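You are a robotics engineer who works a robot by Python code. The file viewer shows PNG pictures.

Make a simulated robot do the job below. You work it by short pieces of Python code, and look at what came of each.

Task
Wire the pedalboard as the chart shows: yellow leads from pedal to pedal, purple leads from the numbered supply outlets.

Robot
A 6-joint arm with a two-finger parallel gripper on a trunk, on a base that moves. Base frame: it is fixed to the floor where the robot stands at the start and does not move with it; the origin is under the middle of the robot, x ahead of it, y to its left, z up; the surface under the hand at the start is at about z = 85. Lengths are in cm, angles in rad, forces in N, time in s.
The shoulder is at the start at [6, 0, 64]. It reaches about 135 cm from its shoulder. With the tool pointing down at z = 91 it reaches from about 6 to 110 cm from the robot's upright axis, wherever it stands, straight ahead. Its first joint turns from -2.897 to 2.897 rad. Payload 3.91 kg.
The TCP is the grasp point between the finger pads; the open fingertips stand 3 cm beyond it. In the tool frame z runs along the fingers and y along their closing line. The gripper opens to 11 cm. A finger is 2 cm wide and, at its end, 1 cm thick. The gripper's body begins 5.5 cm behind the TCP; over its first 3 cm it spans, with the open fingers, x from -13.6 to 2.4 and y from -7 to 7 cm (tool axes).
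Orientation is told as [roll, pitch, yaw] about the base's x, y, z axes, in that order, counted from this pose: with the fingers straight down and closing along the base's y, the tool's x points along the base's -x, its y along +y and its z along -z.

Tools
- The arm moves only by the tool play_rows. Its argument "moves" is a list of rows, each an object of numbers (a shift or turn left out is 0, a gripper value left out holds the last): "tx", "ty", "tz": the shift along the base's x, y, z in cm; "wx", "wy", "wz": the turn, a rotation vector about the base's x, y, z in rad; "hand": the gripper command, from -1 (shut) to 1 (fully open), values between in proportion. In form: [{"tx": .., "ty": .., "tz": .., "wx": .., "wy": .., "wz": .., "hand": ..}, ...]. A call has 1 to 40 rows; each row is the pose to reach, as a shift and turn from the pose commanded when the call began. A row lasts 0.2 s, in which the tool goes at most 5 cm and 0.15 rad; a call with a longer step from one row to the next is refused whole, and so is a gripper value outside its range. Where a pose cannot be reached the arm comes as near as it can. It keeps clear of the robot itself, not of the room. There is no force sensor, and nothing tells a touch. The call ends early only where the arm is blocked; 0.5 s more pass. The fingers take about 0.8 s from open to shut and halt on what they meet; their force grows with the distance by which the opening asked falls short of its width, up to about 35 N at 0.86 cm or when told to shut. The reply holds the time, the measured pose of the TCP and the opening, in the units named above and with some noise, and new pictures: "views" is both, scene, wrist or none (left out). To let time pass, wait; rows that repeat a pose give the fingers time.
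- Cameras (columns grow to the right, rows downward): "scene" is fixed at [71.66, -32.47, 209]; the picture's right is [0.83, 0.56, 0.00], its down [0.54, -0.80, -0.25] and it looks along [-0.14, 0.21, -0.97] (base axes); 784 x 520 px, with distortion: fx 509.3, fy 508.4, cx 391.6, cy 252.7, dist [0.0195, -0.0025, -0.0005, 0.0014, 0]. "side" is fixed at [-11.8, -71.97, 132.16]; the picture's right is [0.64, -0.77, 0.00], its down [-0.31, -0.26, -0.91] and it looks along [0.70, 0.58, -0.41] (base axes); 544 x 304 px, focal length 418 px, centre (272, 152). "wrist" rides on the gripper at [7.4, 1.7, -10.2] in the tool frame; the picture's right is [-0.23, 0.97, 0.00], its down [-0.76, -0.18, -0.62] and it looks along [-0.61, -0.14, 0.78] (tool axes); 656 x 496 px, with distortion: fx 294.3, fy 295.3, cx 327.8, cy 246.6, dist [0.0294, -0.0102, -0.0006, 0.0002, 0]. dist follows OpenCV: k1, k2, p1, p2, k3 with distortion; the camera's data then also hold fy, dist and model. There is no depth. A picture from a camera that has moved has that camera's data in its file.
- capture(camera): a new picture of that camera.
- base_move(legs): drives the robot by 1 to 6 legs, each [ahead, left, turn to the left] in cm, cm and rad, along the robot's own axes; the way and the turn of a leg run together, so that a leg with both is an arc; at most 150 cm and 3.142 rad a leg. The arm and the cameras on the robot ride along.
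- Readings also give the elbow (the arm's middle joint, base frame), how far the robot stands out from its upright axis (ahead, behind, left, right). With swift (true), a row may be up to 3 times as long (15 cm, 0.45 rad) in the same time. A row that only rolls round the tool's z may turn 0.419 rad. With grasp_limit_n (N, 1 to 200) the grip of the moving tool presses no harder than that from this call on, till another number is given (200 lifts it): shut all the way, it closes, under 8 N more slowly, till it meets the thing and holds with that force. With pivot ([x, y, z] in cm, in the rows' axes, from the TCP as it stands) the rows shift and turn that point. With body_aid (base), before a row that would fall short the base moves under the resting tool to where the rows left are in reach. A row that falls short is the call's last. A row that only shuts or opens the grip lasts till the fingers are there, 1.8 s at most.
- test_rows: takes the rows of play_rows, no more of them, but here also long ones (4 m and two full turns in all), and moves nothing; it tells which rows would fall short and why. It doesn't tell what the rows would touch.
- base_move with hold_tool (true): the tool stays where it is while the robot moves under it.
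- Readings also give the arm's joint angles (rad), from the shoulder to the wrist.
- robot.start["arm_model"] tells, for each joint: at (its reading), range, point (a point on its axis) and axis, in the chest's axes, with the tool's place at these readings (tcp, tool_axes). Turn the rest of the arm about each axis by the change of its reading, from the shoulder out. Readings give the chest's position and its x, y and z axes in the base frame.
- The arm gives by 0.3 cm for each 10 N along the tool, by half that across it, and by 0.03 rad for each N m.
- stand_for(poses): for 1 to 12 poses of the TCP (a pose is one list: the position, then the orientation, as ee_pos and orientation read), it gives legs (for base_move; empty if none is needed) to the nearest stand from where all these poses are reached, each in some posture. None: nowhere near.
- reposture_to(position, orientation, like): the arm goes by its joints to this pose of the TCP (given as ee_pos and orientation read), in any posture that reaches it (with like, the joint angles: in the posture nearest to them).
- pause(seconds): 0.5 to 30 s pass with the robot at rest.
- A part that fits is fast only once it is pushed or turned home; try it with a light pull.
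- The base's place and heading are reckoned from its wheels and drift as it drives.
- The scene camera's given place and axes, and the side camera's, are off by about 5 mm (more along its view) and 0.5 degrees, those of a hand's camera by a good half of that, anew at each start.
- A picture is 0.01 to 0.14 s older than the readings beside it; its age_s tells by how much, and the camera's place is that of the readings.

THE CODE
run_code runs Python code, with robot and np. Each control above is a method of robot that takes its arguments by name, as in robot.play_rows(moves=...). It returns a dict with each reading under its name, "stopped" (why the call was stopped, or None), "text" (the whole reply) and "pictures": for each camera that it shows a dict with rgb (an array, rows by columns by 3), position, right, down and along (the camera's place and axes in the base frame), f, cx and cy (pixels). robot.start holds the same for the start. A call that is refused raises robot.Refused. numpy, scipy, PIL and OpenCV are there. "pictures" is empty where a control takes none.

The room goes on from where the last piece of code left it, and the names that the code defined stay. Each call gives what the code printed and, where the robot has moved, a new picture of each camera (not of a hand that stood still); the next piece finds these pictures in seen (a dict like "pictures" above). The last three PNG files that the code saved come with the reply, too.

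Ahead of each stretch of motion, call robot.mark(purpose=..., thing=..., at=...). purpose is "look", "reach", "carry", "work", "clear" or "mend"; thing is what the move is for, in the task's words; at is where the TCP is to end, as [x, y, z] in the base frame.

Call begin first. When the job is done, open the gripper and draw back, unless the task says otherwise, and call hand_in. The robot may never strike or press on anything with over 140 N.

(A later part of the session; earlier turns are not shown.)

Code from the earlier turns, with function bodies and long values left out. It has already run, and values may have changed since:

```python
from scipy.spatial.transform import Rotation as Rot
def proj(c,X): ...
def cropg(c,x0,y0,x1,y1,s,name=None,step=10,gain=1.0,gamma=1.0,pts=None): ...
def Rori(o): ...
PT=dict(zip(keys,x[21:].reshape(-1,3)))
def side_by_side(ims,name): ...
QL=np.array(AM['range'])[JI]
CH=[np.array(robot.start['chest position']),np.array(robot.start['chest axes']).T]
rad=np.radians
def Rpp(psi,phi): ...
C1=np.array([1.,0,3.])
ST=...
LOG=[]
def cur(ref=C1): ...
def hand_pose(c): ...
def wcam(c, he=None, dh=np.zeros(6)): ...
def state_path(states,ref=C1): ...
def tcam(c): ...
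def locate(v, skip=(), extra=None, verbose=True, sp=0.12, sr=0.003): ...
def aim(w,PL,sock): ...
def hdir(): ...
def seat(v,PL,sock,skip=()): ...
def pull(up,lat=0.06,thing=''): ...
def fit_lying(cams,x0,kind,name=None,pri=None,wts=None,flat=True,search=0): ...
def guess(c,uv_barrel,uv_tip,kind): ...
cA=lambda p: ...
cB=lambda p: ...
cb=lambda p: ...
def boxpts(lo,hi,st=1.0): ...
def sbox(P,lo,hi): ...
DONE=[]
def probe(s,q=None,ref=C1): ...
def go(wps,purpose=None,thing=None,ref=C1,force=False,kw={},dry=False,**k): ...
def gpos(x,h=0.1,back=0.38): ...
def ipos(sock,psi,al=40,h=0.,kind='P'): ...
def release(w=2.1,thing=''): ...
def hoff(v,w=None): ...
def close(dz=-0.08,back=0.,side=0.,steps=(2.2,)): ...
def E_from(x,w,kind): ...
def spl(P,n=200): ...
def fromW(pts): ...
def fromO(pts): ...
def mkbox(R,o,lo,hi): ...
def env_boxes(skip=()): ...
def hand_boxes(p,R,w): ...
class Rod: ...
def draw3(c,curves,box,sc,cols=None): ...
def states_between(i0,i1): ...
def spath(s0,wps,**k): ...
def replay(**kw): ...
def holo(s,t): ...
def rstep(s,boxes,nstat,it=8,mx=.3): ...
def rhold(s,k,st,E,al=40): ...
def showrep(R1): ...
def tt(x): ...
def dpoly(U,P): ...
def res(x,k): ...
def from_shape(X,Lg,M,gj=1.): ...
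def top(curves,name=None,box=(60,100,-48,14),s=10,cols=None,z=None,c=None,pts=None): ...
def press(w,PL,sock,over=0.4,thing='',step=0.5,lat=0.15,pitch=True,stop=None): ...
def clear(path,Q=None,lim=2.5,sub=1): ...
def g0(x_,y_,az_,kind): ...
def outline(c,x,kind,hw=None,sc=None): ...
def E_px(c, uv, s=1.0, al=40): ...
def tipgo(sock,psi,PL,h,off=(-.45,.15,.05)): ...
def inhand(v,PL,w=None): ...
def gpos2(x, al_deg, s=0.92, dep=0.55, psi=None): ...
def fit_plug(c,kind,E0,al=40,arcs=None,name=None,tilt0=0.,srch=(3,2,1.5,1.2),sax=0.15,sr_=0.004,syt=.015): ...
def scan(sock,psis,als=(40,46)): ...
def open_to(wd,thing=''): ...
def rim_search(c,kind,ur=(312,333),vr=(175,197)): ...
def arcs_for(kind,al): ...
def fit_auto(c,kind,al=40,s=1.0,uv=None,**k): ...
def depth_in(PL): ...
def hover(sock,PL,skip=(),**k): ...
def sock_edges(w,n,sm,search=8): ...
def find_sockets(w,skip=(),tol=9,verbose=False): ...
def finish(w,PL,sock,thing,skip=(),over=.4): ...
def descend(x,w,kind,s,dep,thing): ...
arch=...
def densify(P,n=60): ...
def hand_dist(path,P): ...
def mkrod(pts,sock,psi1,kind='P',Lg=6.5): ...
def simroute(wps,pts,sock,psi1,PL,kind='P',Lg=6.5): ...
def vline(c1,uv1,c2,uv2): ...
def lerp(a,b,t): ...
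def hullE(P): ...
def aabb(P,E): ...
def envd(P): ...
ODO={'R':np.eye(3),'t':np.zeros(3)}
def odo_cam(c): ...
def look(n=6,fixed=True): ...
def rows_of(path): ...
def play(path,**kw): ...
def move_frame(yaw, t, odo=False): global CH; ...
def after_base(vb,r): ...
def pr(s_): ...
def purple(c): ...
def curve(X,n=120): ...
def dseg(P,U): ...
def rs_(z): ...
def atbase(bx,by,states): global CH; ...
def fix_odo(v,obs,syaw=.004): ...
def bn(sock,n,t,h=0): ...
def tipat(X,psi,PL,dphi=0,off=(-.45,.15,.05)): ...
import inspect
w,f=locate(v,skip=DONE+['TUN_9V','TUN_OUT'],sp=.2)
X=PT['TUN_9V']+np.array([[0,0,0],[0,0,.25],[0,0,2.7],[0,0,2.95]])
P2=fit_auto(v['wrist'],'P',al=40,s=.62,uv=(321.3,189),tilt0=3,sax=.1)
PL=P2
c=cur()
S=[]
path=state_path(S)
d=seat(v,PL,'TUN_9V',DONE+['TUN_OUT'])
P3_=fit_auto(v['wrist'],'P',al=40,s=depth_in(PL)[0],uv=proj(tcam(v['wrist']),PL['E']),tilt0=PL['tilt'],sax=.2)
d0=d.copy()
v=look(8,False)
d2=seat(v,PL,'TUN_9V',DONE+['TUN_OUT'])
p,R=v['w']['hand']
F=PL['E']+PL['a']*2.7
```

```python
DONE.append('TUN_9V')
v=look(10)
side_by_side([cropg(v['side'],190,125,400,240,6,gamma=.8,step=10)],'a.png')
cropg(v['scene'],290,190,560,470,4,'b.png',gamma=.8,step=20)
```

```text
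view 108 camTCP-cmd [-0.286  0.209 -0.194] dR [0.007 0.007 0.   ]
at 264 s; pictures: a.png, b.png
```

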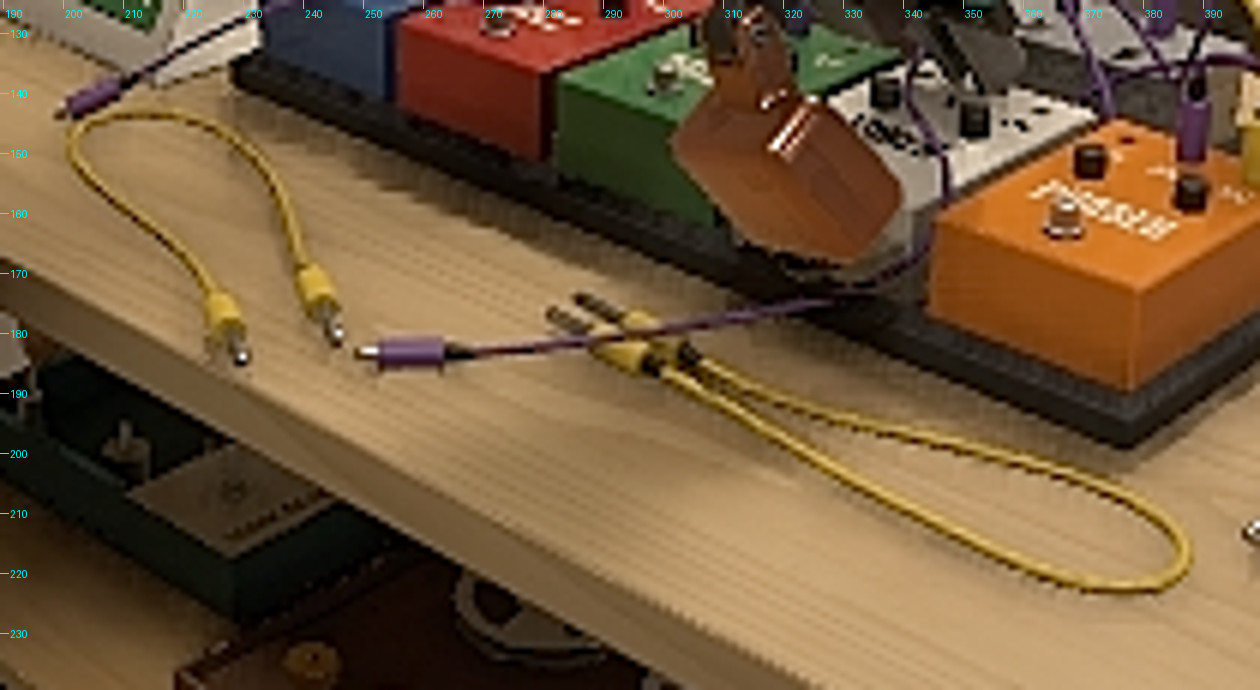

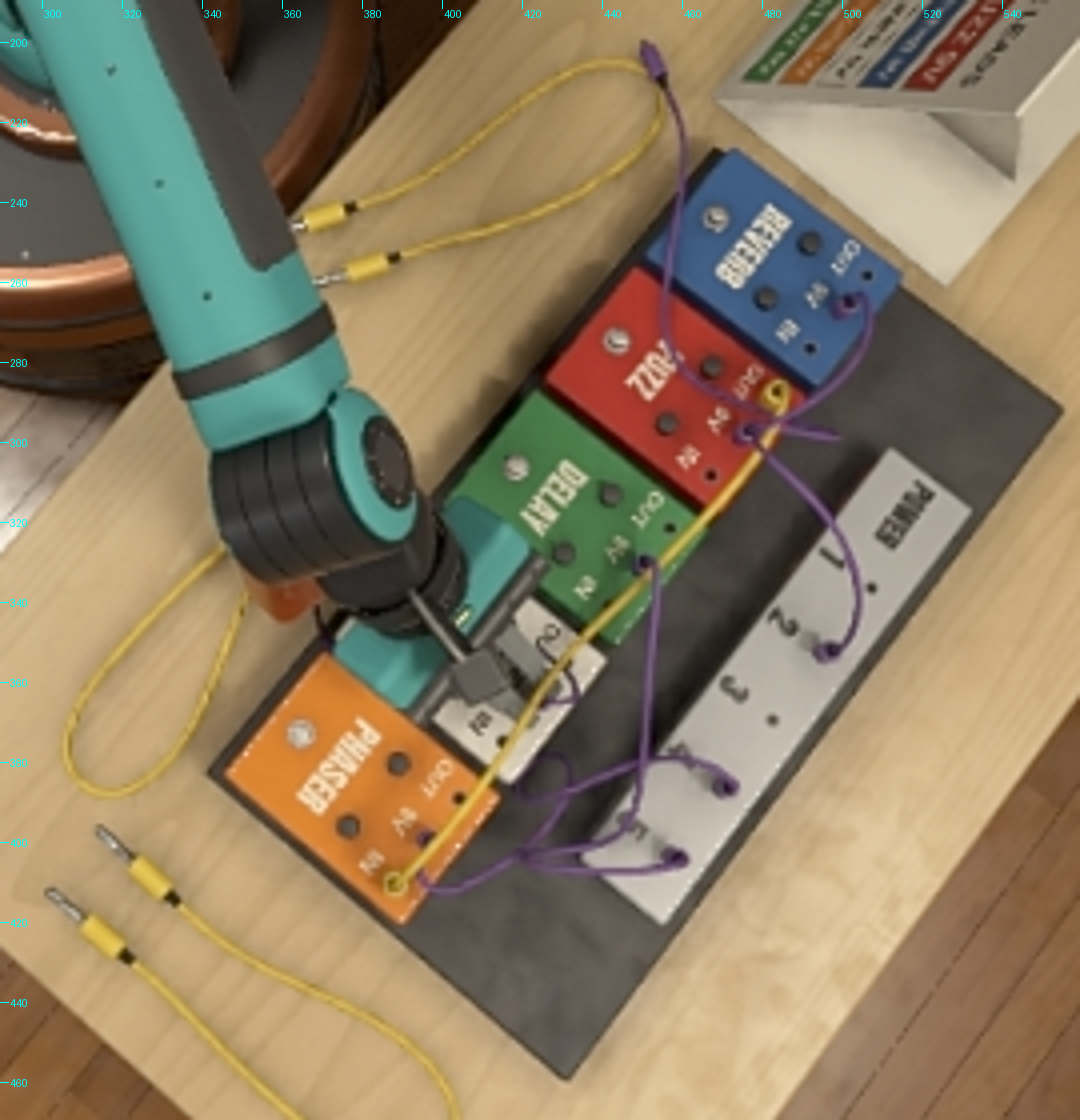

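```python
x0=guess(v['side'],(258,183.4),(249,183),'P'); print(x0)
x=fit_lying([v['side']],x0,'P','a.png')
for psi in (x[3],x[3]-12,x[3]-22):
    for phi in (-50,-46):
        pr(np.r_[gpos2(x,40,s=.95,dep=.47),psi,phi,3])
scan('S3',(30,38,45,52,60),als=(40,44))
print(CH, ST['q'], QL)
```

```text
[ 51.399 -15.117  85.78  124.793   0.   ]
plug [ 51.332 -15.231  85.808 127.398  -2.169]
[ 51.6 -15.6  85.4 127.4 -50.    3. ] q [ 0.6   0.06  2.    0.25  1.92 -2.85] marg 0.09 err 0.0 {'body-board': 3.9, 'body-pedals': 1.5, 'cam-table': 2.3, 'cam-board': 2.3, 'cam-pedals': 3.0, 'finger-table': 0.1, 'flange-pedals': 3.3, 'flange-knobs': 3.5, 'wrist-pedals': 3.1, 'wrist-knobs': 3.2}
[ 51.6 -15.6  85.4 127.4 -46.    3. ] q [ 0.59  0.04  2.    0.24  1.87 -2.84] marg 0.14 err 0.0 {'body-pedals': 2.2, 'cam-table': 3.3, 'cam-board': 3.0, 'cam-pedals': 3.2, 'finger-table': 0.1}
[ 51.6 -15.6  85.4 115.4 -50.    3. ] q [ 0.66  0.04  2.02  0.37  1.88 -2.72] marg 0.13 err 0.0 {'body-pedals': 2.3, 'body-knobs': 3.3, 'cam-table': 2.3, 'finger-table': 0.1, 'wrist-knobs': 4.0}
[ 51.6 -15.6  85.4 115.4 -46.    3. ] q [ 0.65  0.02  2.03  0.35  1.83 -2.71] marg 0.18 err 0.0 {'body-pedals': 2.9, 'body-knobs': 3.9, 'cam-table': 3.3, 'finger-table': 0.1}
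[ 51.6 -15.6  85.4 105.4 -50.    3. ] q [ 0.7   0.02  2.05  0.46  1.83 -2.61] marg 0.18 err 0.0 {'body-pedals': 3.4, 'cam-table': 2.3, 'finger-table': 0.1}
[ 51.6 -15.6  85.4 105.4 -46.    3. ] q [ 0.69 -0.01  2.05  0.43  1.78 -2.6 ] marg 0.23 err 0.0 {'body-pedals': 3.8, 'cam-table': 3.3, 'finger-table': 0.1}
S3 40 30 marg 0.03 {'finger-plugs': 1.0}
S3 40 38 marg 0.11 {'finger-plugs': 0.6}
S3 40 45 marg 0.17 {'finger-plugs': 0.2}
S3 40 52 marg 0.25 {'finger-plugs': -0.2}
S3 40 60 marg 0.33 {'copper-supply': 0.4, 'finger-plugs': 0.1}
S3 44 30 marg -0.01 {'finger-plugs': 1.0}
S3 44 38 marg 0.07 {'finger-plugs': 0.6}
S3 44 45 marg 0.14 {'finger-plugs': 0.2}
S3 44 52 marg 0.22 {'finger-plugs': -0.2}
S3 44 60 marg 0.31 {'copper-supply': -0.0, 'finger-plugs': -0.1}
[array([13.902,  4.076, 63.91 ]), array([[ 1.   ,  0.006,  0.002],
       [-0.006,  1.   , -0.001],
       [-0.002,  0.001,  1.   ]])] [ 0.546 -0.061  1.955  0.524  0.651  2.346] [[-2.862  2.862]
 [-1.466  2.059]
 [ 0.035  2.566]
 [-2.862  2.862]
 [-2.007  2.007]
 [-3.002  3.002]]
at 264 s; pictures: a.png
```

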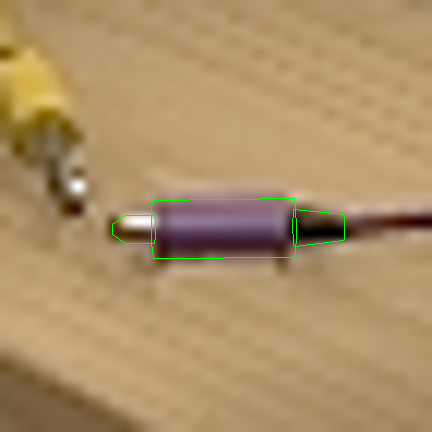

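```python
release(1.7,'purple plug in TUNER 9V')
c=cur(); tz=ST['R'][:,2]
g=gpos2(x,40,s=.95,dep=.47)
wps=[np.r_[c[:3]-tz*3.0+[0,0,.3],c[3],c[4],1.7], np.r_[c[:3]-tz*7+[-1,0,.5],c[3]+4,c[4]-4,1.7],
     np.r_[62,-22,101,-120,12,2.2], np.r_[54,-18,100,0,-12,3.2], np.r_[g[0]+.6,g[1]-.8,94,90,-38,3.2], np.r_[g+[.5,0,4.2],118,-48,3.2]]
path=go(wps,dry=True)
print(hand_dist(path,densify(arch)).min(0))
go(wps,'reach','other plug of the purple lead from TUNER 9V')
v=look(8)
w=wcam(v['wrist'])
side_by_side([outline(w,x,'P',hw=70,sc=4),outline(v['side'],x,'P',hw=30,sc=8)],'a.png')
cropg(v['side'],290,90,420,180,8,'b.png',gamma=.8,step=10)
```

```text
t 264.5 ee-cmd [-0.295  0.399  0.104] dR [ 0.003  0.008 -0.001] grip 1.69 q [ 0.546 -0.063  1.951  0.52   0.656  2.351]
rows 44 ikerr 0.01 margin [2.128 1.162 0.584 2.344 0.072 0.294] qend [ 0.635  0.015  1.957  0.346  1.936 -2.708]
{'finger-pedals': (1.8, 0), 'finger-knobs': (1.6, 0), 'finger-plugs': (-0.1, 0)}
[15.443 16.942 18.855 15.113]
rows 44 ikerr 0.01 margin [2.128 1.162 0.584 2.344 0.072 0.294] qend [ 0.635  0.015  1.957  0.346  1.936 -2.708]
{'finger-pedals': (1.8, 0), 'finger-knobs': (1.6, 0), 'finger-plugs': (-0.1, 0)}
t 274.0 ee-cmd [-0.53   0.088  1.336] dR [-0.033 -0.016 -0.129] grip 3.08 q [ 0.668 -0.033  1.97   0.4    1.899 -2.613]
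view 109 camTCP-cmd [-0.594 -0.063  1.427] dR [-0.034 -0.017 -0.132]
at 274 s; pictures: scene, wrist, side, a.png, b.png
```

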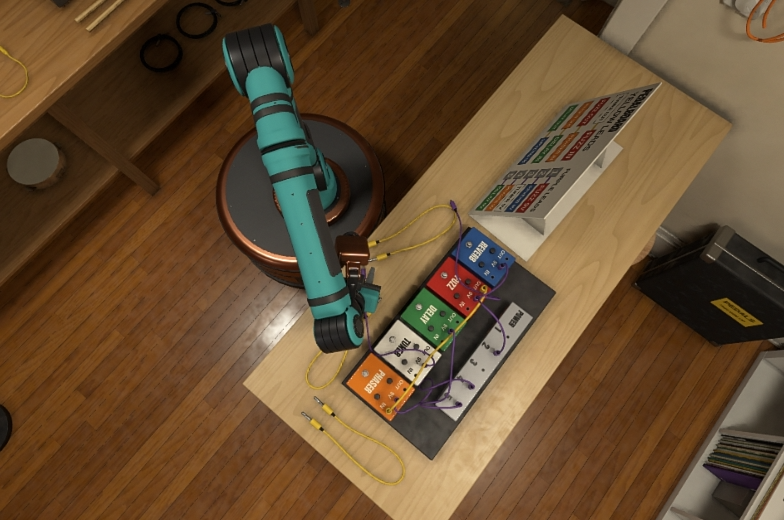

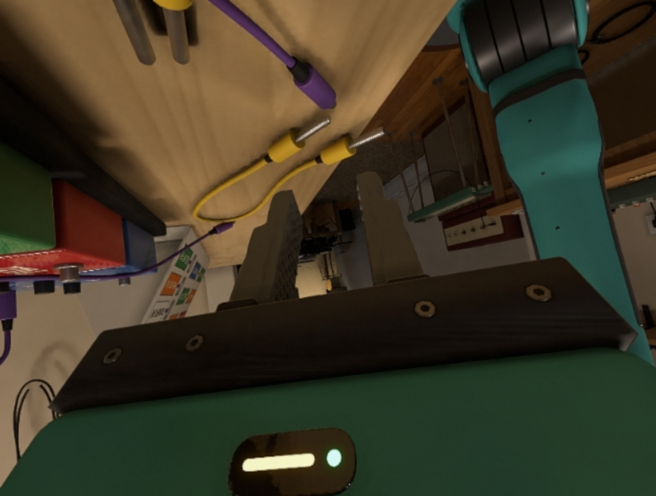

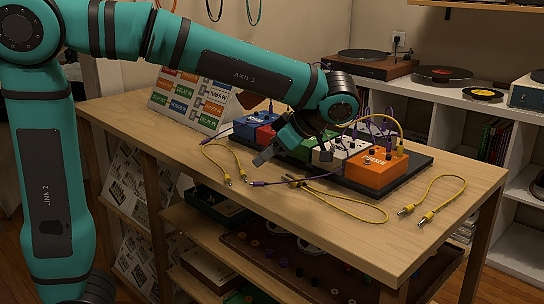

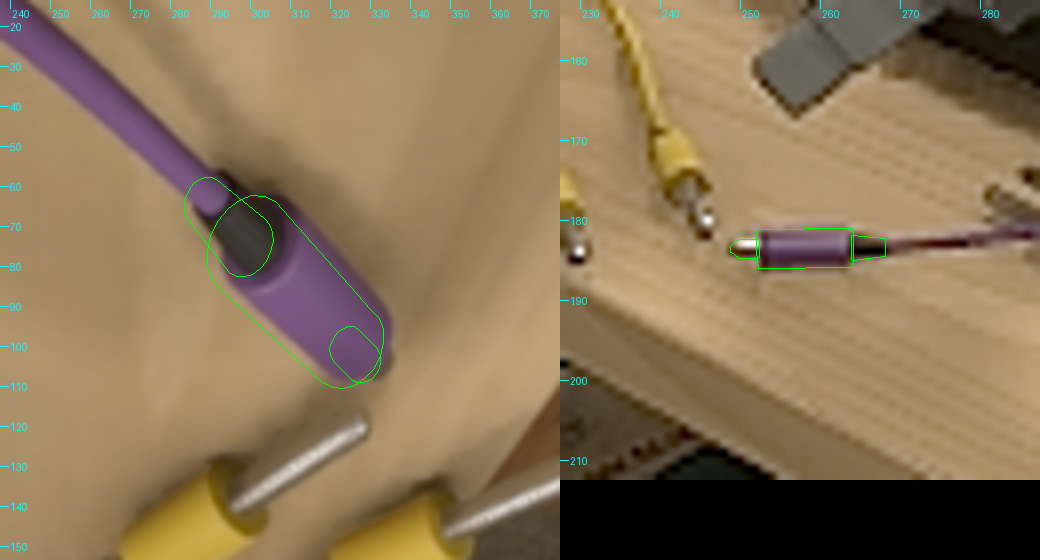

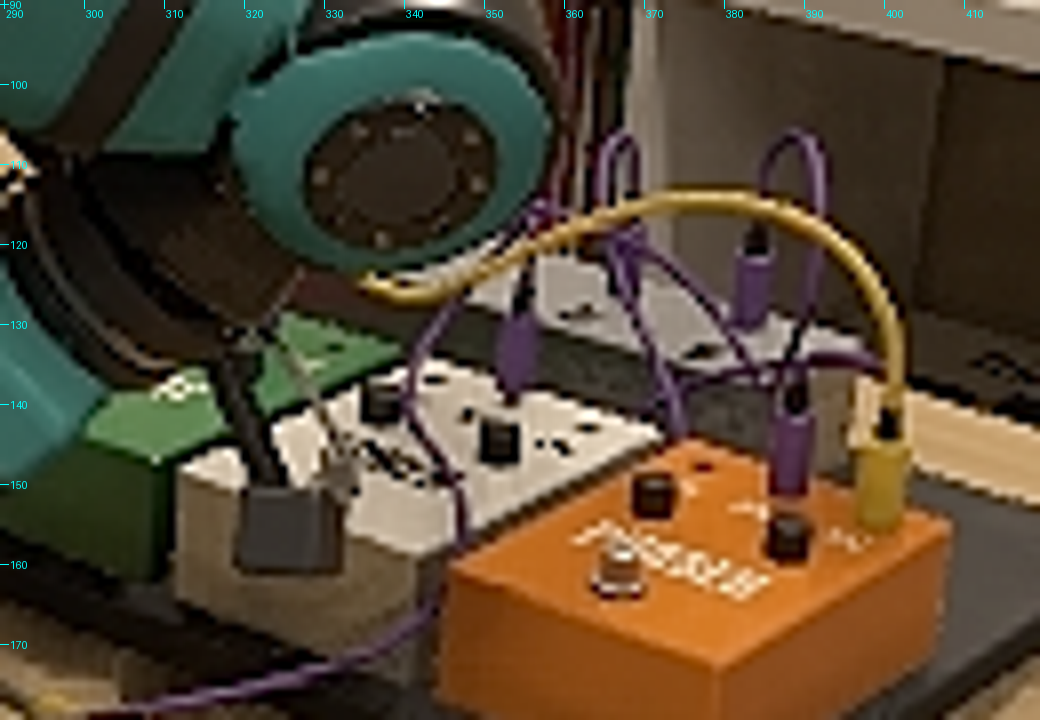

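```python
print(ST['r']['text'])
v=look(20)
def seated(sock,kind,h=0): return np.r_[PT[sock]+[0,0,1.35+h],0,-90]
ims=[]
for s_ in ('TUN_9V','PHA_9V'):
    ims+= [outline(v['side'],np.r_[PT[s_]+[0,0,1.35],0,90],'P',hw=14,sc=14)]
    uv=proj(v['side'],PT[s_]+[0,0,1.35]).astype(int); ims.append(cropg(v['side'],uv[0]-14,uv[1]-14,uv[0]+14,uv[1]+14,14,gamma=.65))
side_by_side(ims,'a.png')
ims=[]
for s_ in ('TUN_9V','PHA_9V'):
    ims+= [outline(v['scene'],np.r_[PT[s_]+[0,0,1.35],0,90],'P',hw=14,sc=14)]
    uv=proj(v['scene'],PT[s_]+[0,0,1.35]).astype(int); ims.append(cropg(v['scene'],uv[0]-14,uv[1]-14,uv[0]+14,uv[1]+14,14,gamma=.65))
side_by_side(ims,'b.png')
```

```text
clock: 274.0
ee_pos: [52.75, -16.93, 93.64]
orientation: [-0.002, -0.801, 1.933]
grip_width: 3.08
joint angles: [0.668, -0.033, 0.0, 1.97, 0.4, 1.899, -2.613]
elbow: [16.32, 2.43, 123.3]
out of reach, approached as far as the arm can: row 3 (row 3: the arm would meet the robot's body; short by 0.9 cm and 0.087 rad)
joints allow a turn about the tool's z of: [5.061, 0.0]
robot x, y, heading: [8.27, 4.57, -0.006]
stands out: [56.1, 30.5, 30.5, 41.9]
chest position: [14.42, 3.99, 63.86]
chest axes: [[1.0, -0.006, -0.0025], [0.006, 1.0, 0.0012], [0.0025, -0.0012, 1.0]]
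view 110 camTCP-cmd [-0.594 -0.063  1.427] dR [-0.034 -0.017 -0.132]
at 274 s; pictures: a.png, b.png
```

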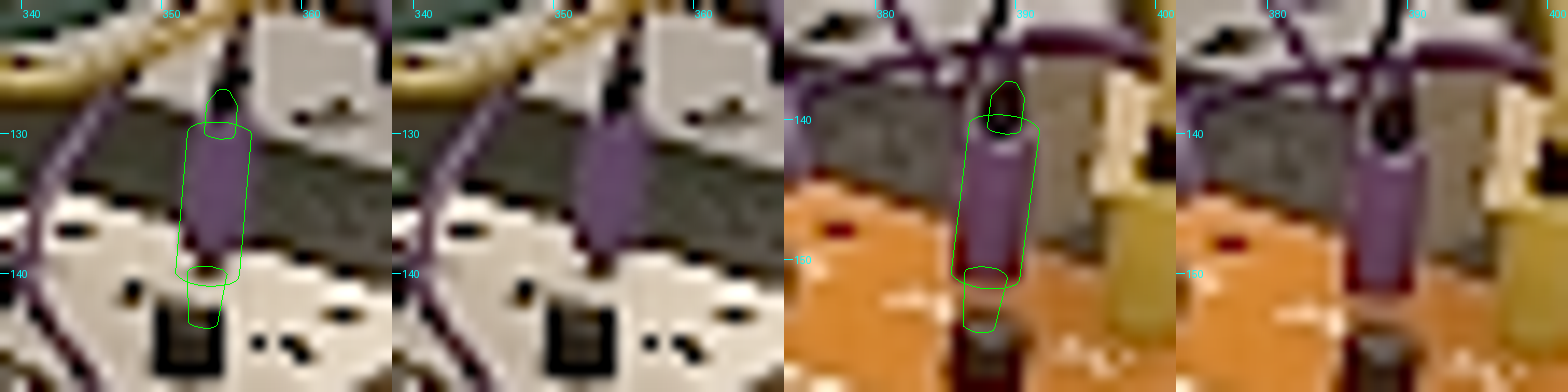

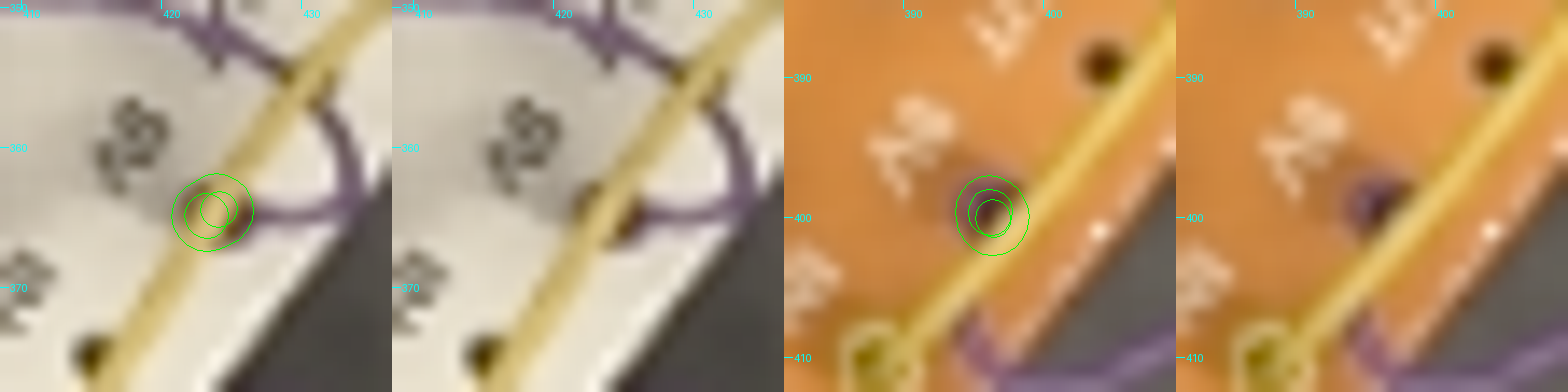

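```python
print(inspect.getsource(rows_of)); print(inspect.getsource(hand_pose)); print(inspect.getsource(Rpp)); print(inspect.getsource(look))
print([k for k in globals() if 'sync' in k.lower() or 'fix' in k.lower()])
w=wcam(v['wrist'])
x5=fit_lying([w,v['side']],x,'P','a.png')
p,R=hand_pose(v['wrist']); print(p,R, ST['p'])
for pp,RR,r in LOG[-14:]:
    print((ODO['R']@np.array(r['ee_pos'])+ODO['t']-pp).round(2), Rot.from_matrix(ODO['R']@Rori(r['orientation'])@RR.T).as_rotvec().round(3), pp.round(1))
```

```text
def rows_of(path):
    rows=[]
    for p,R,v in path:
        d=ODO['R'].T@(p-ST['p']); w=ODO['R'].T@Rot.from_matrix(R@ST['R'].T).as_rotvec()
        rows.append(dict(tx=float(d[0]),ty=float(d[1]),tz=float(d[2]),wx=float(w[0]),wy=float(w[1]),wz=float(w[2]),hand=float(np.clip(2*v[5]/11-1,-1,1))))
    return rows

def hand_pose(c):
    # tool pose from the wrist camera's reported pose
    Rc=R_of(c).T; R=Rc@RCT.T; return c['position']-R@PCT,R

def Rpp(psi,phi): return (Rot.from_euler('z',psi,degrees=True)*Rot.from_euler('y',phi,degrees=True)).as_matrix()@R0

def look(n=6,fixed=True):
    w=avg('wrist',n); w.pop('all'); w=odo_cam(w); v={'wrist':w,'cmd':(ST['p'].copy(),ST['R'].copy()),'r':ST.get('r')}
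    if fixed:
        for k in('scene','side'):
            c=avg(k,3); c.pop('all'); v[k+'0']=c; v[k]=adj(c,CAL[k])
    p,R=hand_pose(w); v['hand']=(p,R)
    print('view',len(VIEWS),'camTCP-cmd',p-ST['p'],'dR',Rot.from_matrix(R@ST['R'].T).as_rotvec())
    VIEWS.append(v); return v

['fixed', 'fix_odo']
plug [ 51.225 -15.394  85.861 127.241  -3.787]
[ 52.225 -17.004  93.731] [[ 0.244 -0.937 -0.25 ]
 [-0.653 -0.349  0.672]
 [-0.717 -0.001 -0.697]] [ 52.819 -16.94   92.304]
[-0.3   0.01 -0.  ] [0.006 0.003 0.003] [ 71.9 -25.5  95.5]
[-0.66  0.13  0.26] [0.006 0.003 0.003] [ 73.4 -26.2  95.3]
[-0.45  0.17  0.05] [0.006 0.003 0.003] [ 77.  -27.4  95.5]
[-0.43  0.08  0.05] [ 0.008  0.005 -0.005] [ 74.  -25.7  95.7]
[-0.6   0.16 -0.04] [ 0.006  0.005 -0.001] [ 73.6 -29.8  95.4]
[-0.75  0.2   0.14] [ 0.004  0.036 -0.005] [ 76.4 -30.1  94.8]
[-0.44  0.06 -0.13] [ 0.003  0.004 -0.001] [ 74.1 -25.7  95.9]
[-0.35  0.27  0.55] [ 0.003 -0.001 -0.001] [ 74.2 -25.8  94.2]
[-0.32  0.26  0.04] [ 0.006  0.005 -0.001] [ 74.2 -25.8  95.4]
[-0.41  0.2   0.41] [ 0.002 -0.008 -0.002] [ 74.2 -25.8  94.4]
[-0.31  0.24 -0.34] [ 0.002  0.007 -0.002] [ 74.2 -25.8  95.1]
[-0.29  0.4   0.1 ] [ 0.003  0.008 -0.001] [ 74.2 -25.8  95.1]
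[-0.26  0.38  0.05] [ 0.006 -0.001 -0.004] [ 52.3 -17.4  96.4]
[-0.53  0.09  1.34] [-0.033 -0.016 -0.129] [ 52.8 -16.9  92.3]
at 274 s; pictures: a.png
```

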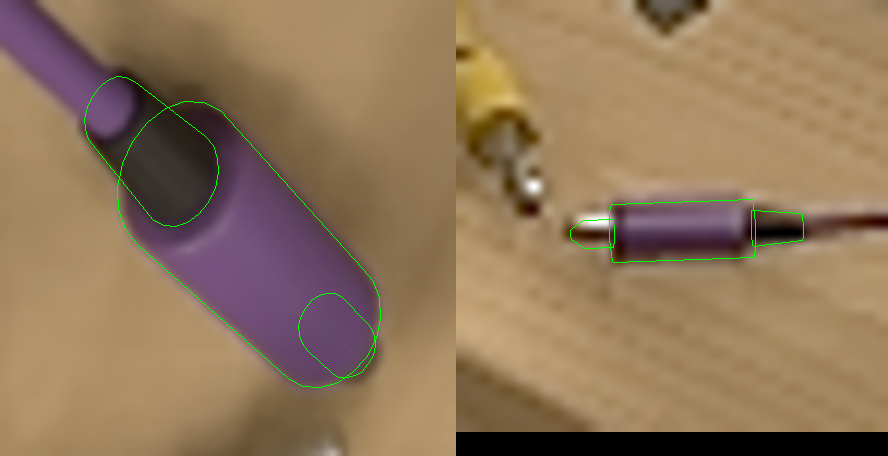

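```python
def resync(v,offp=(-.4,.25,.1),offr=(.006,.001,-.003)):
    p,R=hand_pose(v['wrist']); R=Rot.from_rotvec(-np.array(offr)).as_matrix()@R
    y=R[:,1]; psi=np.degrees(np.arctan2(-y[0],y[1])); psi+=360*np.round((ST['psi']-psi)/360)
    h=np.array([np.cos(rad(psi)),np.sin(rad(psi)),0]); phi=np.degrees(np.arctan2(-R[:,2]@h,-R[2,2]))
    print('psi',psi,'phi',phi,'resid',Rot.from_matrix(Rpp(psi,phi)@R.T).as_rotvec())
    ST.update(p=p-np.array(offp),R=R,psi=psi,phi=phi)
resync(v)
Rg=Rpp(-184.5,41.4); tz=Rg[:,2]
G=PT['TUN_9V']+[.62,-.05,2.4]-np.array([-.42,.38,.1])
wps=[np.r_[52.3,-16.6,95,88,-36,3.0],np.r_[54,-18,100,0,-12,2.6],np.r_[62,-22,101,-120,12,2.2],np.r_[G-tz*7+[-1,0,.5],-180.5,37.4,2.2],np.r_[G-tz*3.2,-184.5,41.4,2.2]]
go(wps,'mend','purple plug in TUNER 9V')
v=look(10); w,f=locate(v,skip=DONE+['TUN_OUT'],sp=.2)
print('C1 off',hoff(v,w))
side_by_side([outline(w,np.r_[PT['TUN_9V']+[0,0,1.35],0,-90],'P',hw=45,sc=7),outline(w,np.r_[PT['TUN_9V']+[0,0,1.9],0,-90],'P',hw=45,sc=7)],'a.png')
```

```text
psi 110.6078152715256 phi -45.47896332504884 resid [-0.  0.  0.]
rows 43 ikerr 0.00 margin [2.137 1.164 0.598 2.36  0.128 0.429] qend [ 0.563 -0.091  1.932  0.502  0.704  2.364]
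{'finger-knobs': (2.0, 42), 'finger-plugs': (1.2, 42)}
t 283.8 ee-cmd [-0.045  0.319  0.112] dR [ 0.004  0.001 -0.002] grip 2.28 q [ 0.564 -0.101  1.937  0.504  0.71   2.365]
view 111 camTCP-cmd [-0.152  0.187  0.134] dR [0.006 0.002 0.002]
dh [-0.     0.192  0.056  0.001  0.002  0.003] {'DEL_OUT': [-0.1, 0.1], 'DEL_IN': [0.0, -0.0], 'TUN_IN': [0.1, -0.1], 'PHA_OUT': [-0.0, 0.0], 'S1': [0.0, -0.0], 'S3': [-0.0, 0.1]}
C1 off [-0.158  0.405  0.178]
at 284 s; pictures: scene, wrist, side, a.png
```

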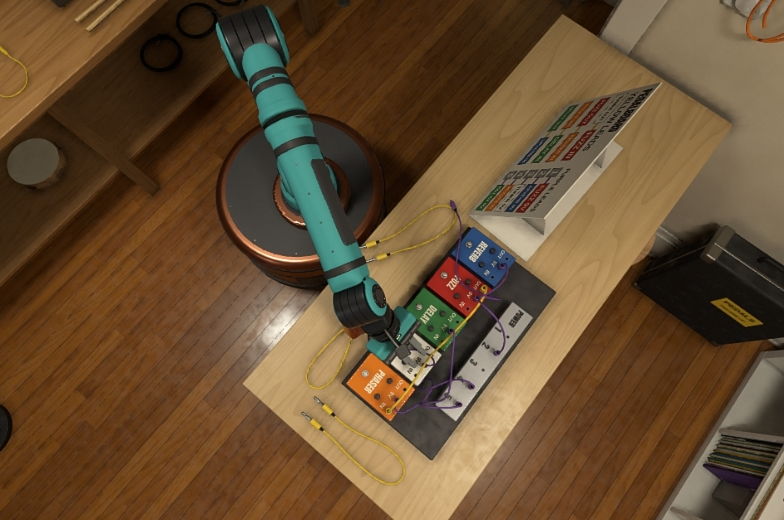

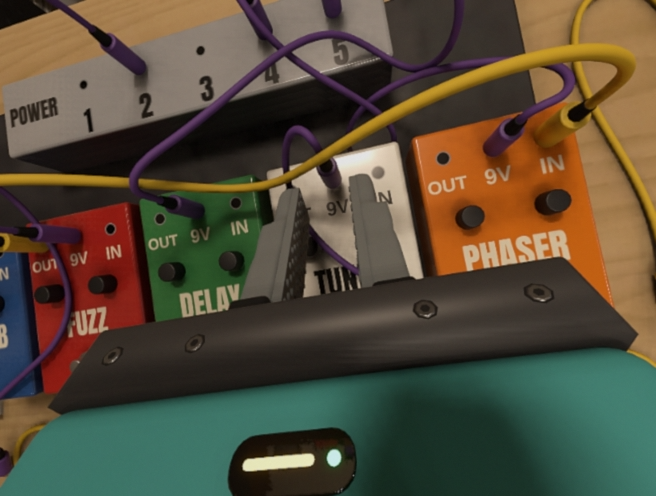

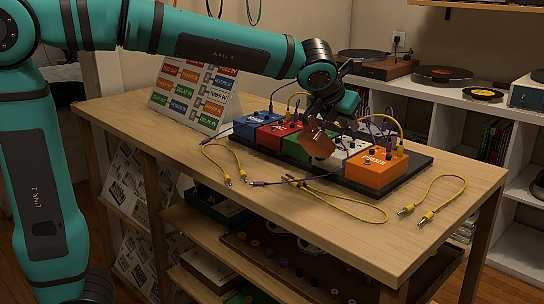

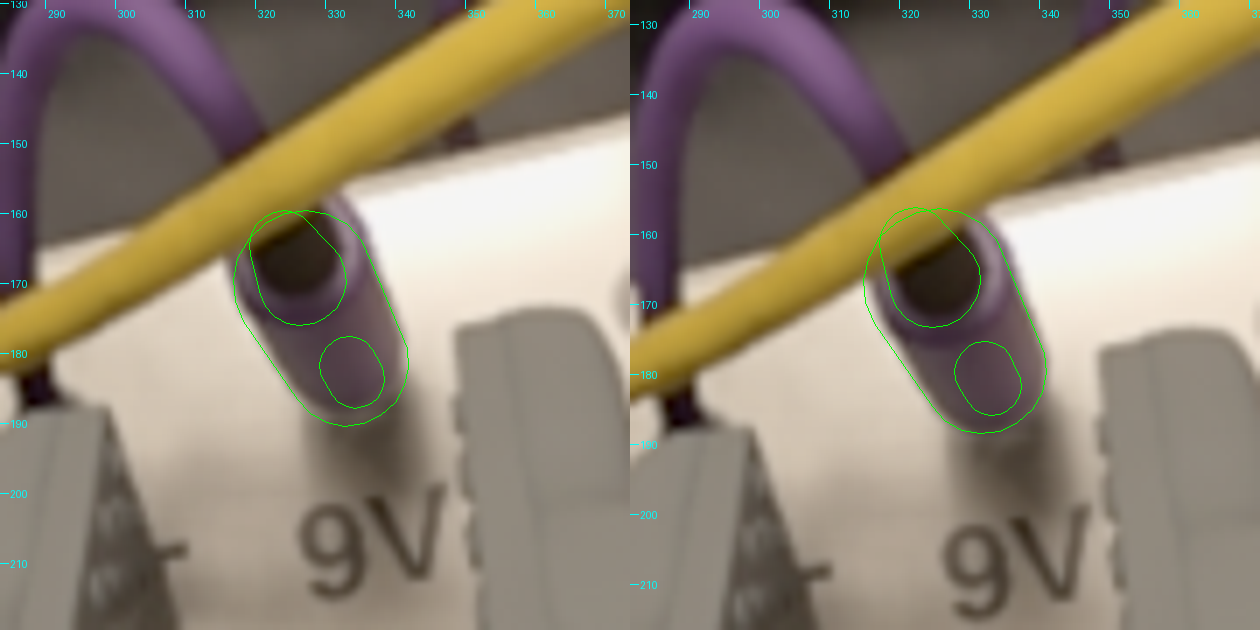

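```python
off=hoff(v,w)
tg=PT['TUN_9V']+[.58,-.05,2.4]
go([np.r_[tg-off,-184.5,41.4,2.0]],'mend','purple plug in TUNER 9V',vmax=1.5)
v=look(10); w,f=locate(v,skip=DONE+['TUN_OUT'],sp=.2)
p,R=w['hand']; print('C1-socket',p+R@C1-PT['TUN_9V'],'off',hoff(v,w))
side_by_side([outline(w,np.r_[PT['TUN_9V']+[0,0,1.9],0,-90],'P',hw=45,sc=9)],'a.png')
```

```text
rows 4 ikerr 0.01 margin [2.302 1.381 0.624 2.343 1.311 0.64 ] qend [ 0.548 -0.055  1.942  0.519  0.657  2.348]
{'finger-knobs': (1.4, 3), 'finger-plugs': (0.0, 3), 'finger-pedals': (0.9, 3), 'copper-pedals': (2.2, 3)}
t 285.0 ee-cmd [-0.372  0.258  0.16 ] dR [ 0.004  0.002 -0.001] grip 2.01 q [ 0.548 -0.07   1.95   0.52   0.665  2.351]
view 112 camTCP-cmd [-0.422  0.284  0.085] dR [0.008 0.002 0.   ]
dh [ 0.077  0.199  0.148 -0.     0.     0.004] {'FUZ_IN': [0.1, 0.0], 'DEL_OUT': [-0.1, -0.1], 'DEL_IN': [-0.0, 0.0], 'TUN_IN': [0.2, -0.0], 'PHA_OUT': [-0.1, -0.0], 'S1': [-0.0, 0.0], 'S3': [-0.0, 0.0]}
C1-socket [0.389 0.052 2.445] off [-0.349  0.507  0.224]
at 289 s; pictures: scene, wrist, side, a.png
```

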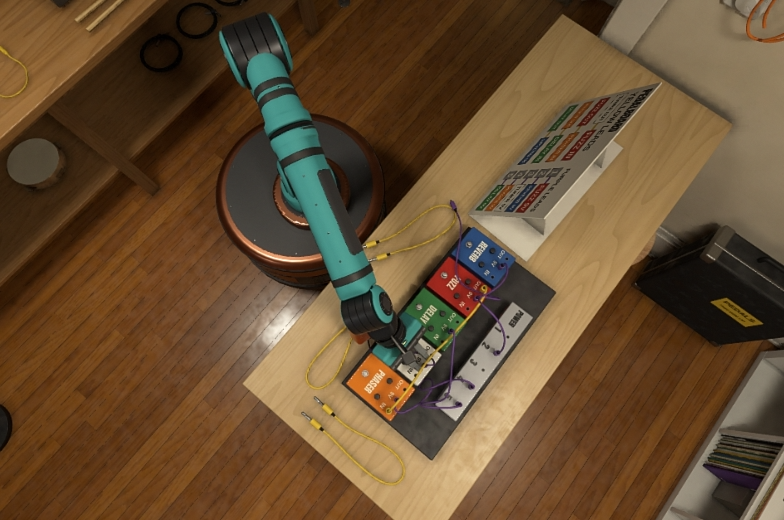

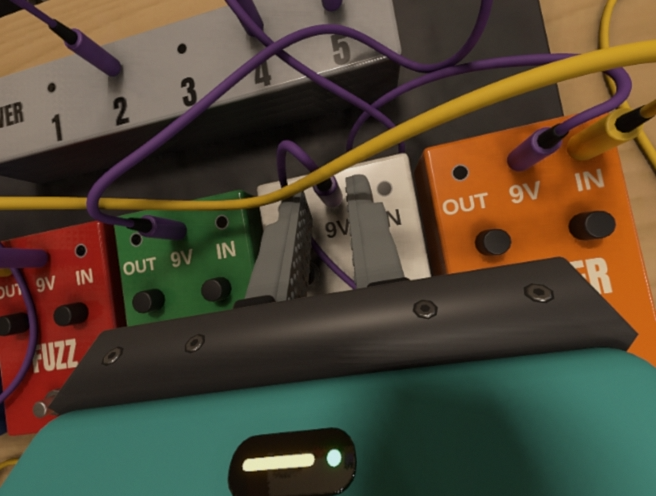

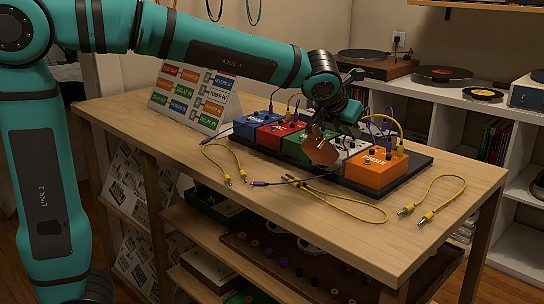

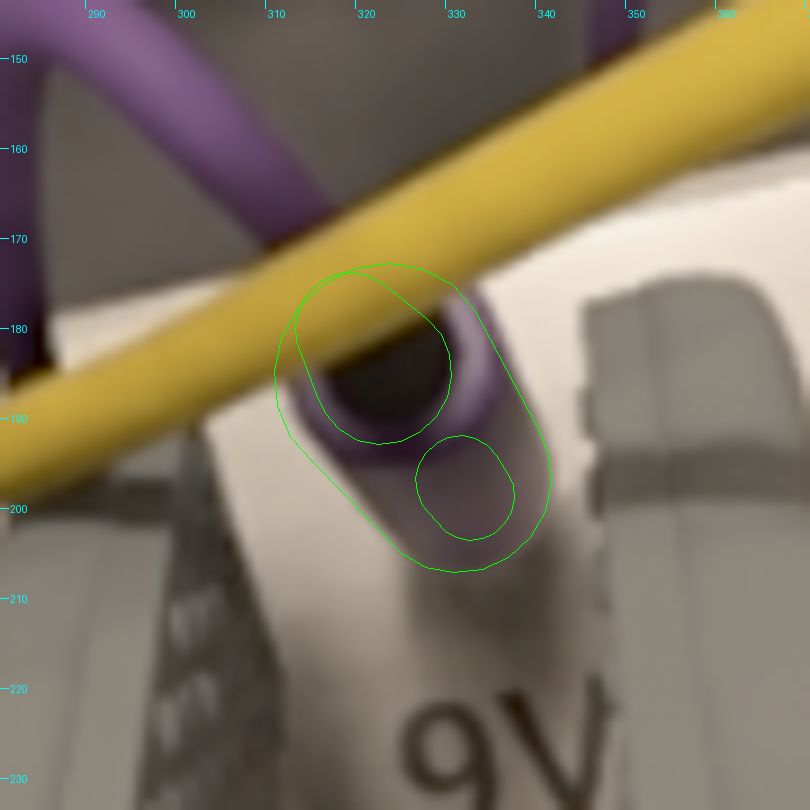

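```python
c=cur(); c[:3]+=[.24,-.1,-.08]
path=state_path([np.r_[c[:5],1.6],np.r_[c[:5],0]]); play(path)
vg=look(10,False); wg,f=locate(vg,skip=DONE+['TUN_OUT'],sp=.2); p,R=wg['hand']; hg=(p+R@C1-PT['TUN_9V']); print('C1-socket',hg,'off',hoff(vg,wg))
s_est=2.7+.55-hg[2]; print('s',s_est)
Pg=fit_auto(vg['wrist'],'P',al=40,s=s_est,uv=(321.3,187.5),tilt0=2,sax=.03); aim(wg,Pg,'TUN_9V')
c=cur(); c[2]+=.8; path=state_path([c]); play(path)
v=look(12); w,f=locate(v,skip=DONE+['TUN_OUT'],sp=.2)
PL=fit_auto(v['wrist'],'P',al=40,s=s_est,uv=proj(tcam(v['wrist']),Pg['E']),tilt0=Pg['tilt'],sax=.03); aim(w,PL,'TUN_9V')
side_by_side([Pg['im'],PL['im'],cropg(v['wrist'],290,160,360,230,7,gamma=.7)],'a.png')
```

```text
t 291.6 ee-cmd [-0.382  0.357  0.14 ] dR [ 0.002  0.    -0.003] grip 1.07 q [ 0.546 -0.066  1.948  0.517  0.66   2.353]
view 113 camTCP-cmd [-0.513  0.238  0.209] dR [0.003 0.001 0.001]
dh [0.061 0.3   0.106 0.001 0.    0.003] {'FUZ_IN': [0.1, 0.0], 'DEL_OUT': [-0.2, 0.0], 'DEL_IN': [0.0, -0.0], 'TUN_IN': [0.1, -0.1], 'PHA_OUT': [-0.1, 0.0], 'S1': [0.0, -0.0], 'S3': [-0.0, 0.0]}
C1-socket [ 0.524 -0.001  2.453] off [-0.453  0.554  0.311]
s 0.7974117557213276
E [1.131 0.017 2.057] axial -0.01 tilt 1.0 ytilt -0.1 tip [-1.165  0.011  4.699] {'front': (15, 0.09), 'rear': (27, 0.32), 'base': (18, 0.23)}
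start (321.3, 187.5) corner ahead of rear face 0.81, axis above corner 0.52
tip-socket [ 0.021  0.035 -0.253] axis [ 0.006  0.005 -1.   ] hand-cmd at tip [-0.456  0.562  0.311]
t 292.4 ee-cmd [-0.312  0.327 -0.04 ] dR [ 0.003  0.    -0.002] grip 1.07 q [ 0.548 -0.068  1.937  0.511  0.672  2.361]
view 114 camTCP-cmd [-0.494  0.302  0.149] dR [0.002 0.    0.001]
dh [0.139 0.189 0.033 0.002 0.001 0.002] {'DEL_OUT': [-0.1, 0.0], 'DEL_IN': [0.1, -0.0], 'TUN_IN': [0.1, -0.0], 'PHA_OUT': [-0.1, -0.0], 'S1': [0.0, -0.0], 'S3': [-0.0, 0.1]}
E [1.132 0.019 2.056] axial -0.01 tilt 1.5 ytilt 1.5 tip [-1.187  0.113  4.676] {'front': (17, 0.11), 'rear': (33, 0.31), 'base': (20, 0.26)}
start [322.391 188.376] corner ahead of rear face 0.81, axis above corner 0.53
tip-socket [ 0.077 -0.109  0.416] axis [-0.005 -0.022 -1.   ] hand-cmd at tip [-0.361  0.517  0.177]
at 293 s; pictures: scene, wrist, side, a.png
```

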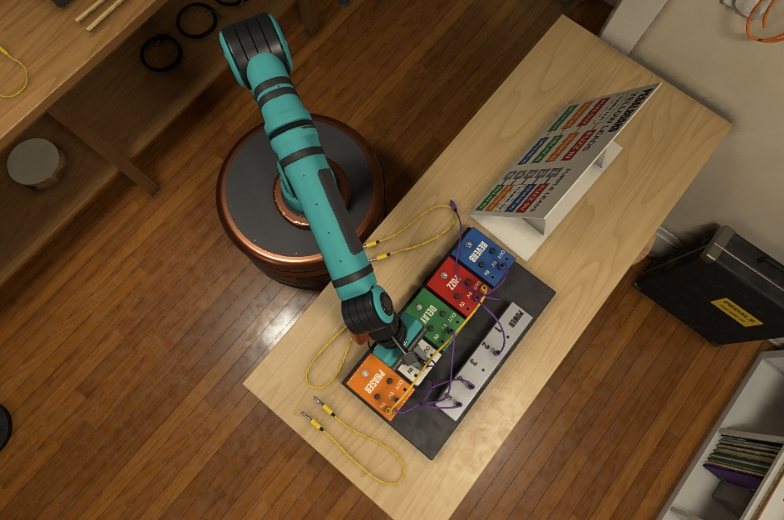

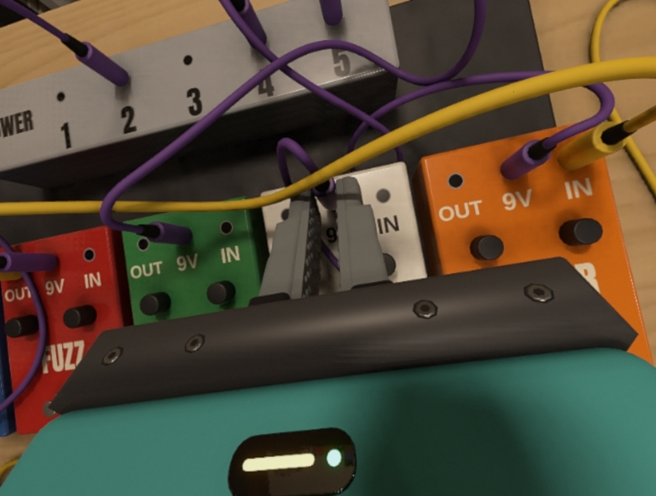

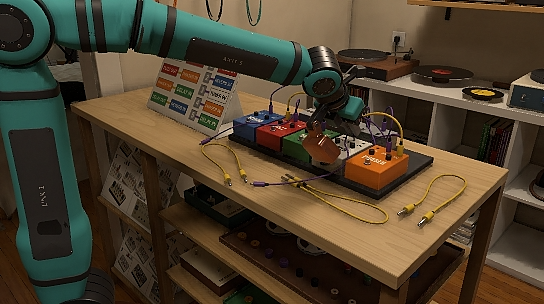

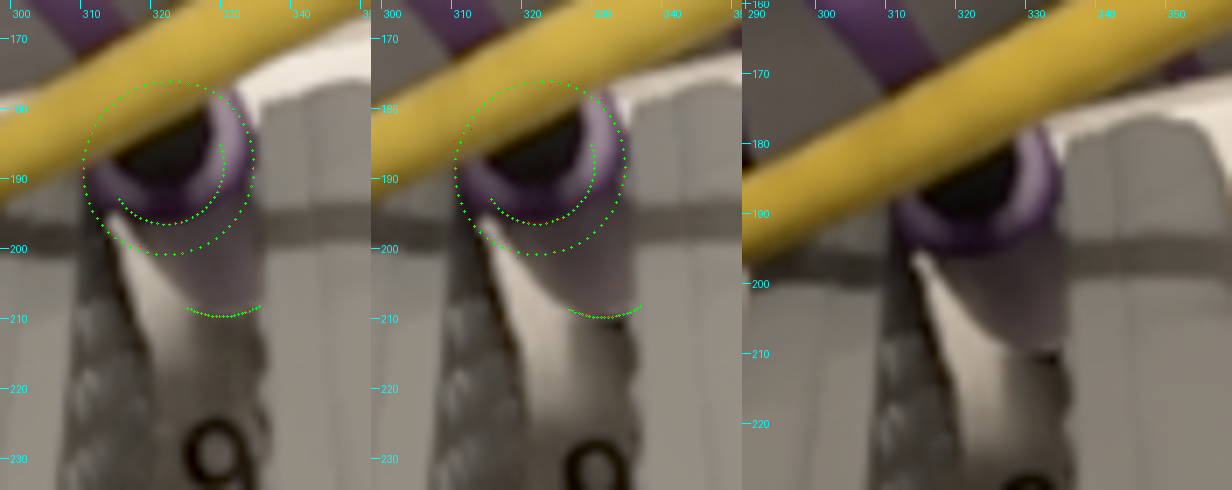

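```python
PL=fit_auto(v['wrist'],'P',al=44,s=s_est,uv=(322.3,184),tilt0=1,sax=.03,srch=(1.5,1.2,1.0)); aim(w,PL,'TUN_9V')
Pg=fit_auto(vg['wrist'],'P',al=44,s=s_est,uv=(322.3,184),tilt0=1,sax=.03,srch=(1.5,1.2,1.0)); aim(wg,Pg,'TUN_9V')
side_by_side([Pg['im'],PL['im']],'a.png')
```

```text
E [1.294 0.028 2.161] axial -0.01 tilt 2.0 ytilt 1.6 tip [-1.221  0.128  4.593] {'front': (16, 0.11), 'rear': (29, 0.21), 'base': (29, 0.1)}
start (322.3, 184) corner ahead of rear face 0.81, axis above corner 0.40
tip-socket [-0.004 -0.118  0.455] axis [-0.083 -0.018 -0.996] hand-cmd at tip [-0.361  0.516  0.178]
E [1.292 0.017 2.163] axial -0.01 tilt 1.5 ytilt 0.3 tip [-1.203  0.037  4.618] {'front': (14, 0.05), 'rear': (34, 0.29), 'base': (29, 0.1)}
start (322.3, 184) corner ahead of rear face 0.80, axis above corner 0.39
tip-socket [-0.062  0.015 -0.217] axis [-0.072  0.003 -0.997] hand-cmd at tip [-0.456  0.561 -0.489]
at 293 s; pictures: a.png
```

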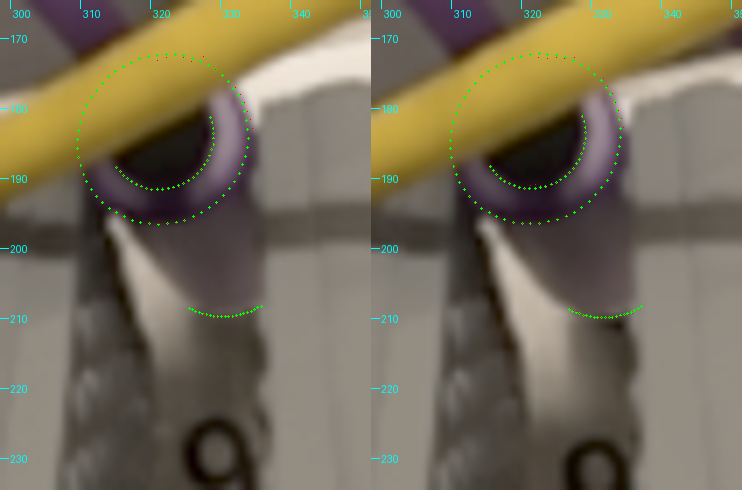

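```python
PL=Pg
press(w,PL,'TUN_9V',stop=.35,thing='purple plug over TUNER 9V')
v=look(12); w,f=locate(v,skip=DONE+['TUN_OUT'],sp=.2)
P2=fit_auto(v['wrist'],'P',al=44,s=s_est,uv=proj(tcam(v['wrist']),PL['E']),tilt0=PL['tilt'],sax=.03,srch=(1.5,1.2,1.0)); aim(w,P2,'TUN_9V'); aim(w,PL,'TUN_9V')
side_by_side([P2['im'],cropg(v['wrist'],290,160,360,230,7,gamma=.7)],'a.png')
```

```text
dphi 4.0 {'finger-pedals': (1.5, 0), 'finger-plugs': (-0.4, 0)}
t 293.4 ee-cmd [-0.349  0.285  0.05 ] dR [0.002 0.001 0.001] grip 1.07 q [ 0.56  -0.084  1.976  0.625  0.611  2.253]
view 115 camTCP-cmd [-0.485  0.302  0.134] dR [ 0.003 -0.    -0.   ]
dh [0.129 0.131 0.112 0.001 0.001 0.005] {'DEL_OUT': [-0.1, -0.0], 'DEL_IN': [0.1, -0.0], 'TUN_IN': [0.1, -0.1], 'PHA_OUT': [-0.0, 0.0], 'S1': [0.0, 0.0], 'S3': [-0.1, 0.1]}
E [1.291 0.028 2.172] axial -0.00 tilt 2.2 ytilt 1.5 tip [-1.235  0.121  4.593] {'front': (17, 0.18), 'rear': (22, 0.37), 'base': (29, 0.08)}
start [321.571 184.159] corner ahead of rear face 0.80, axis above corner 0.40
tip-socket [-0.043 -0.137  0.41 ] axis [-0.017 -0.021 -1.   ] hand-cmd at tip [-0.358  0.46   0.243]
tip-socket [ 0.003 -0.056  0.415] axis [-0.002 -0.002 -1.   ] hand-cmd at tip [-0.359  0.46   0.243]
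at 294 s; pictures: scene, wrist, side, a.png
```

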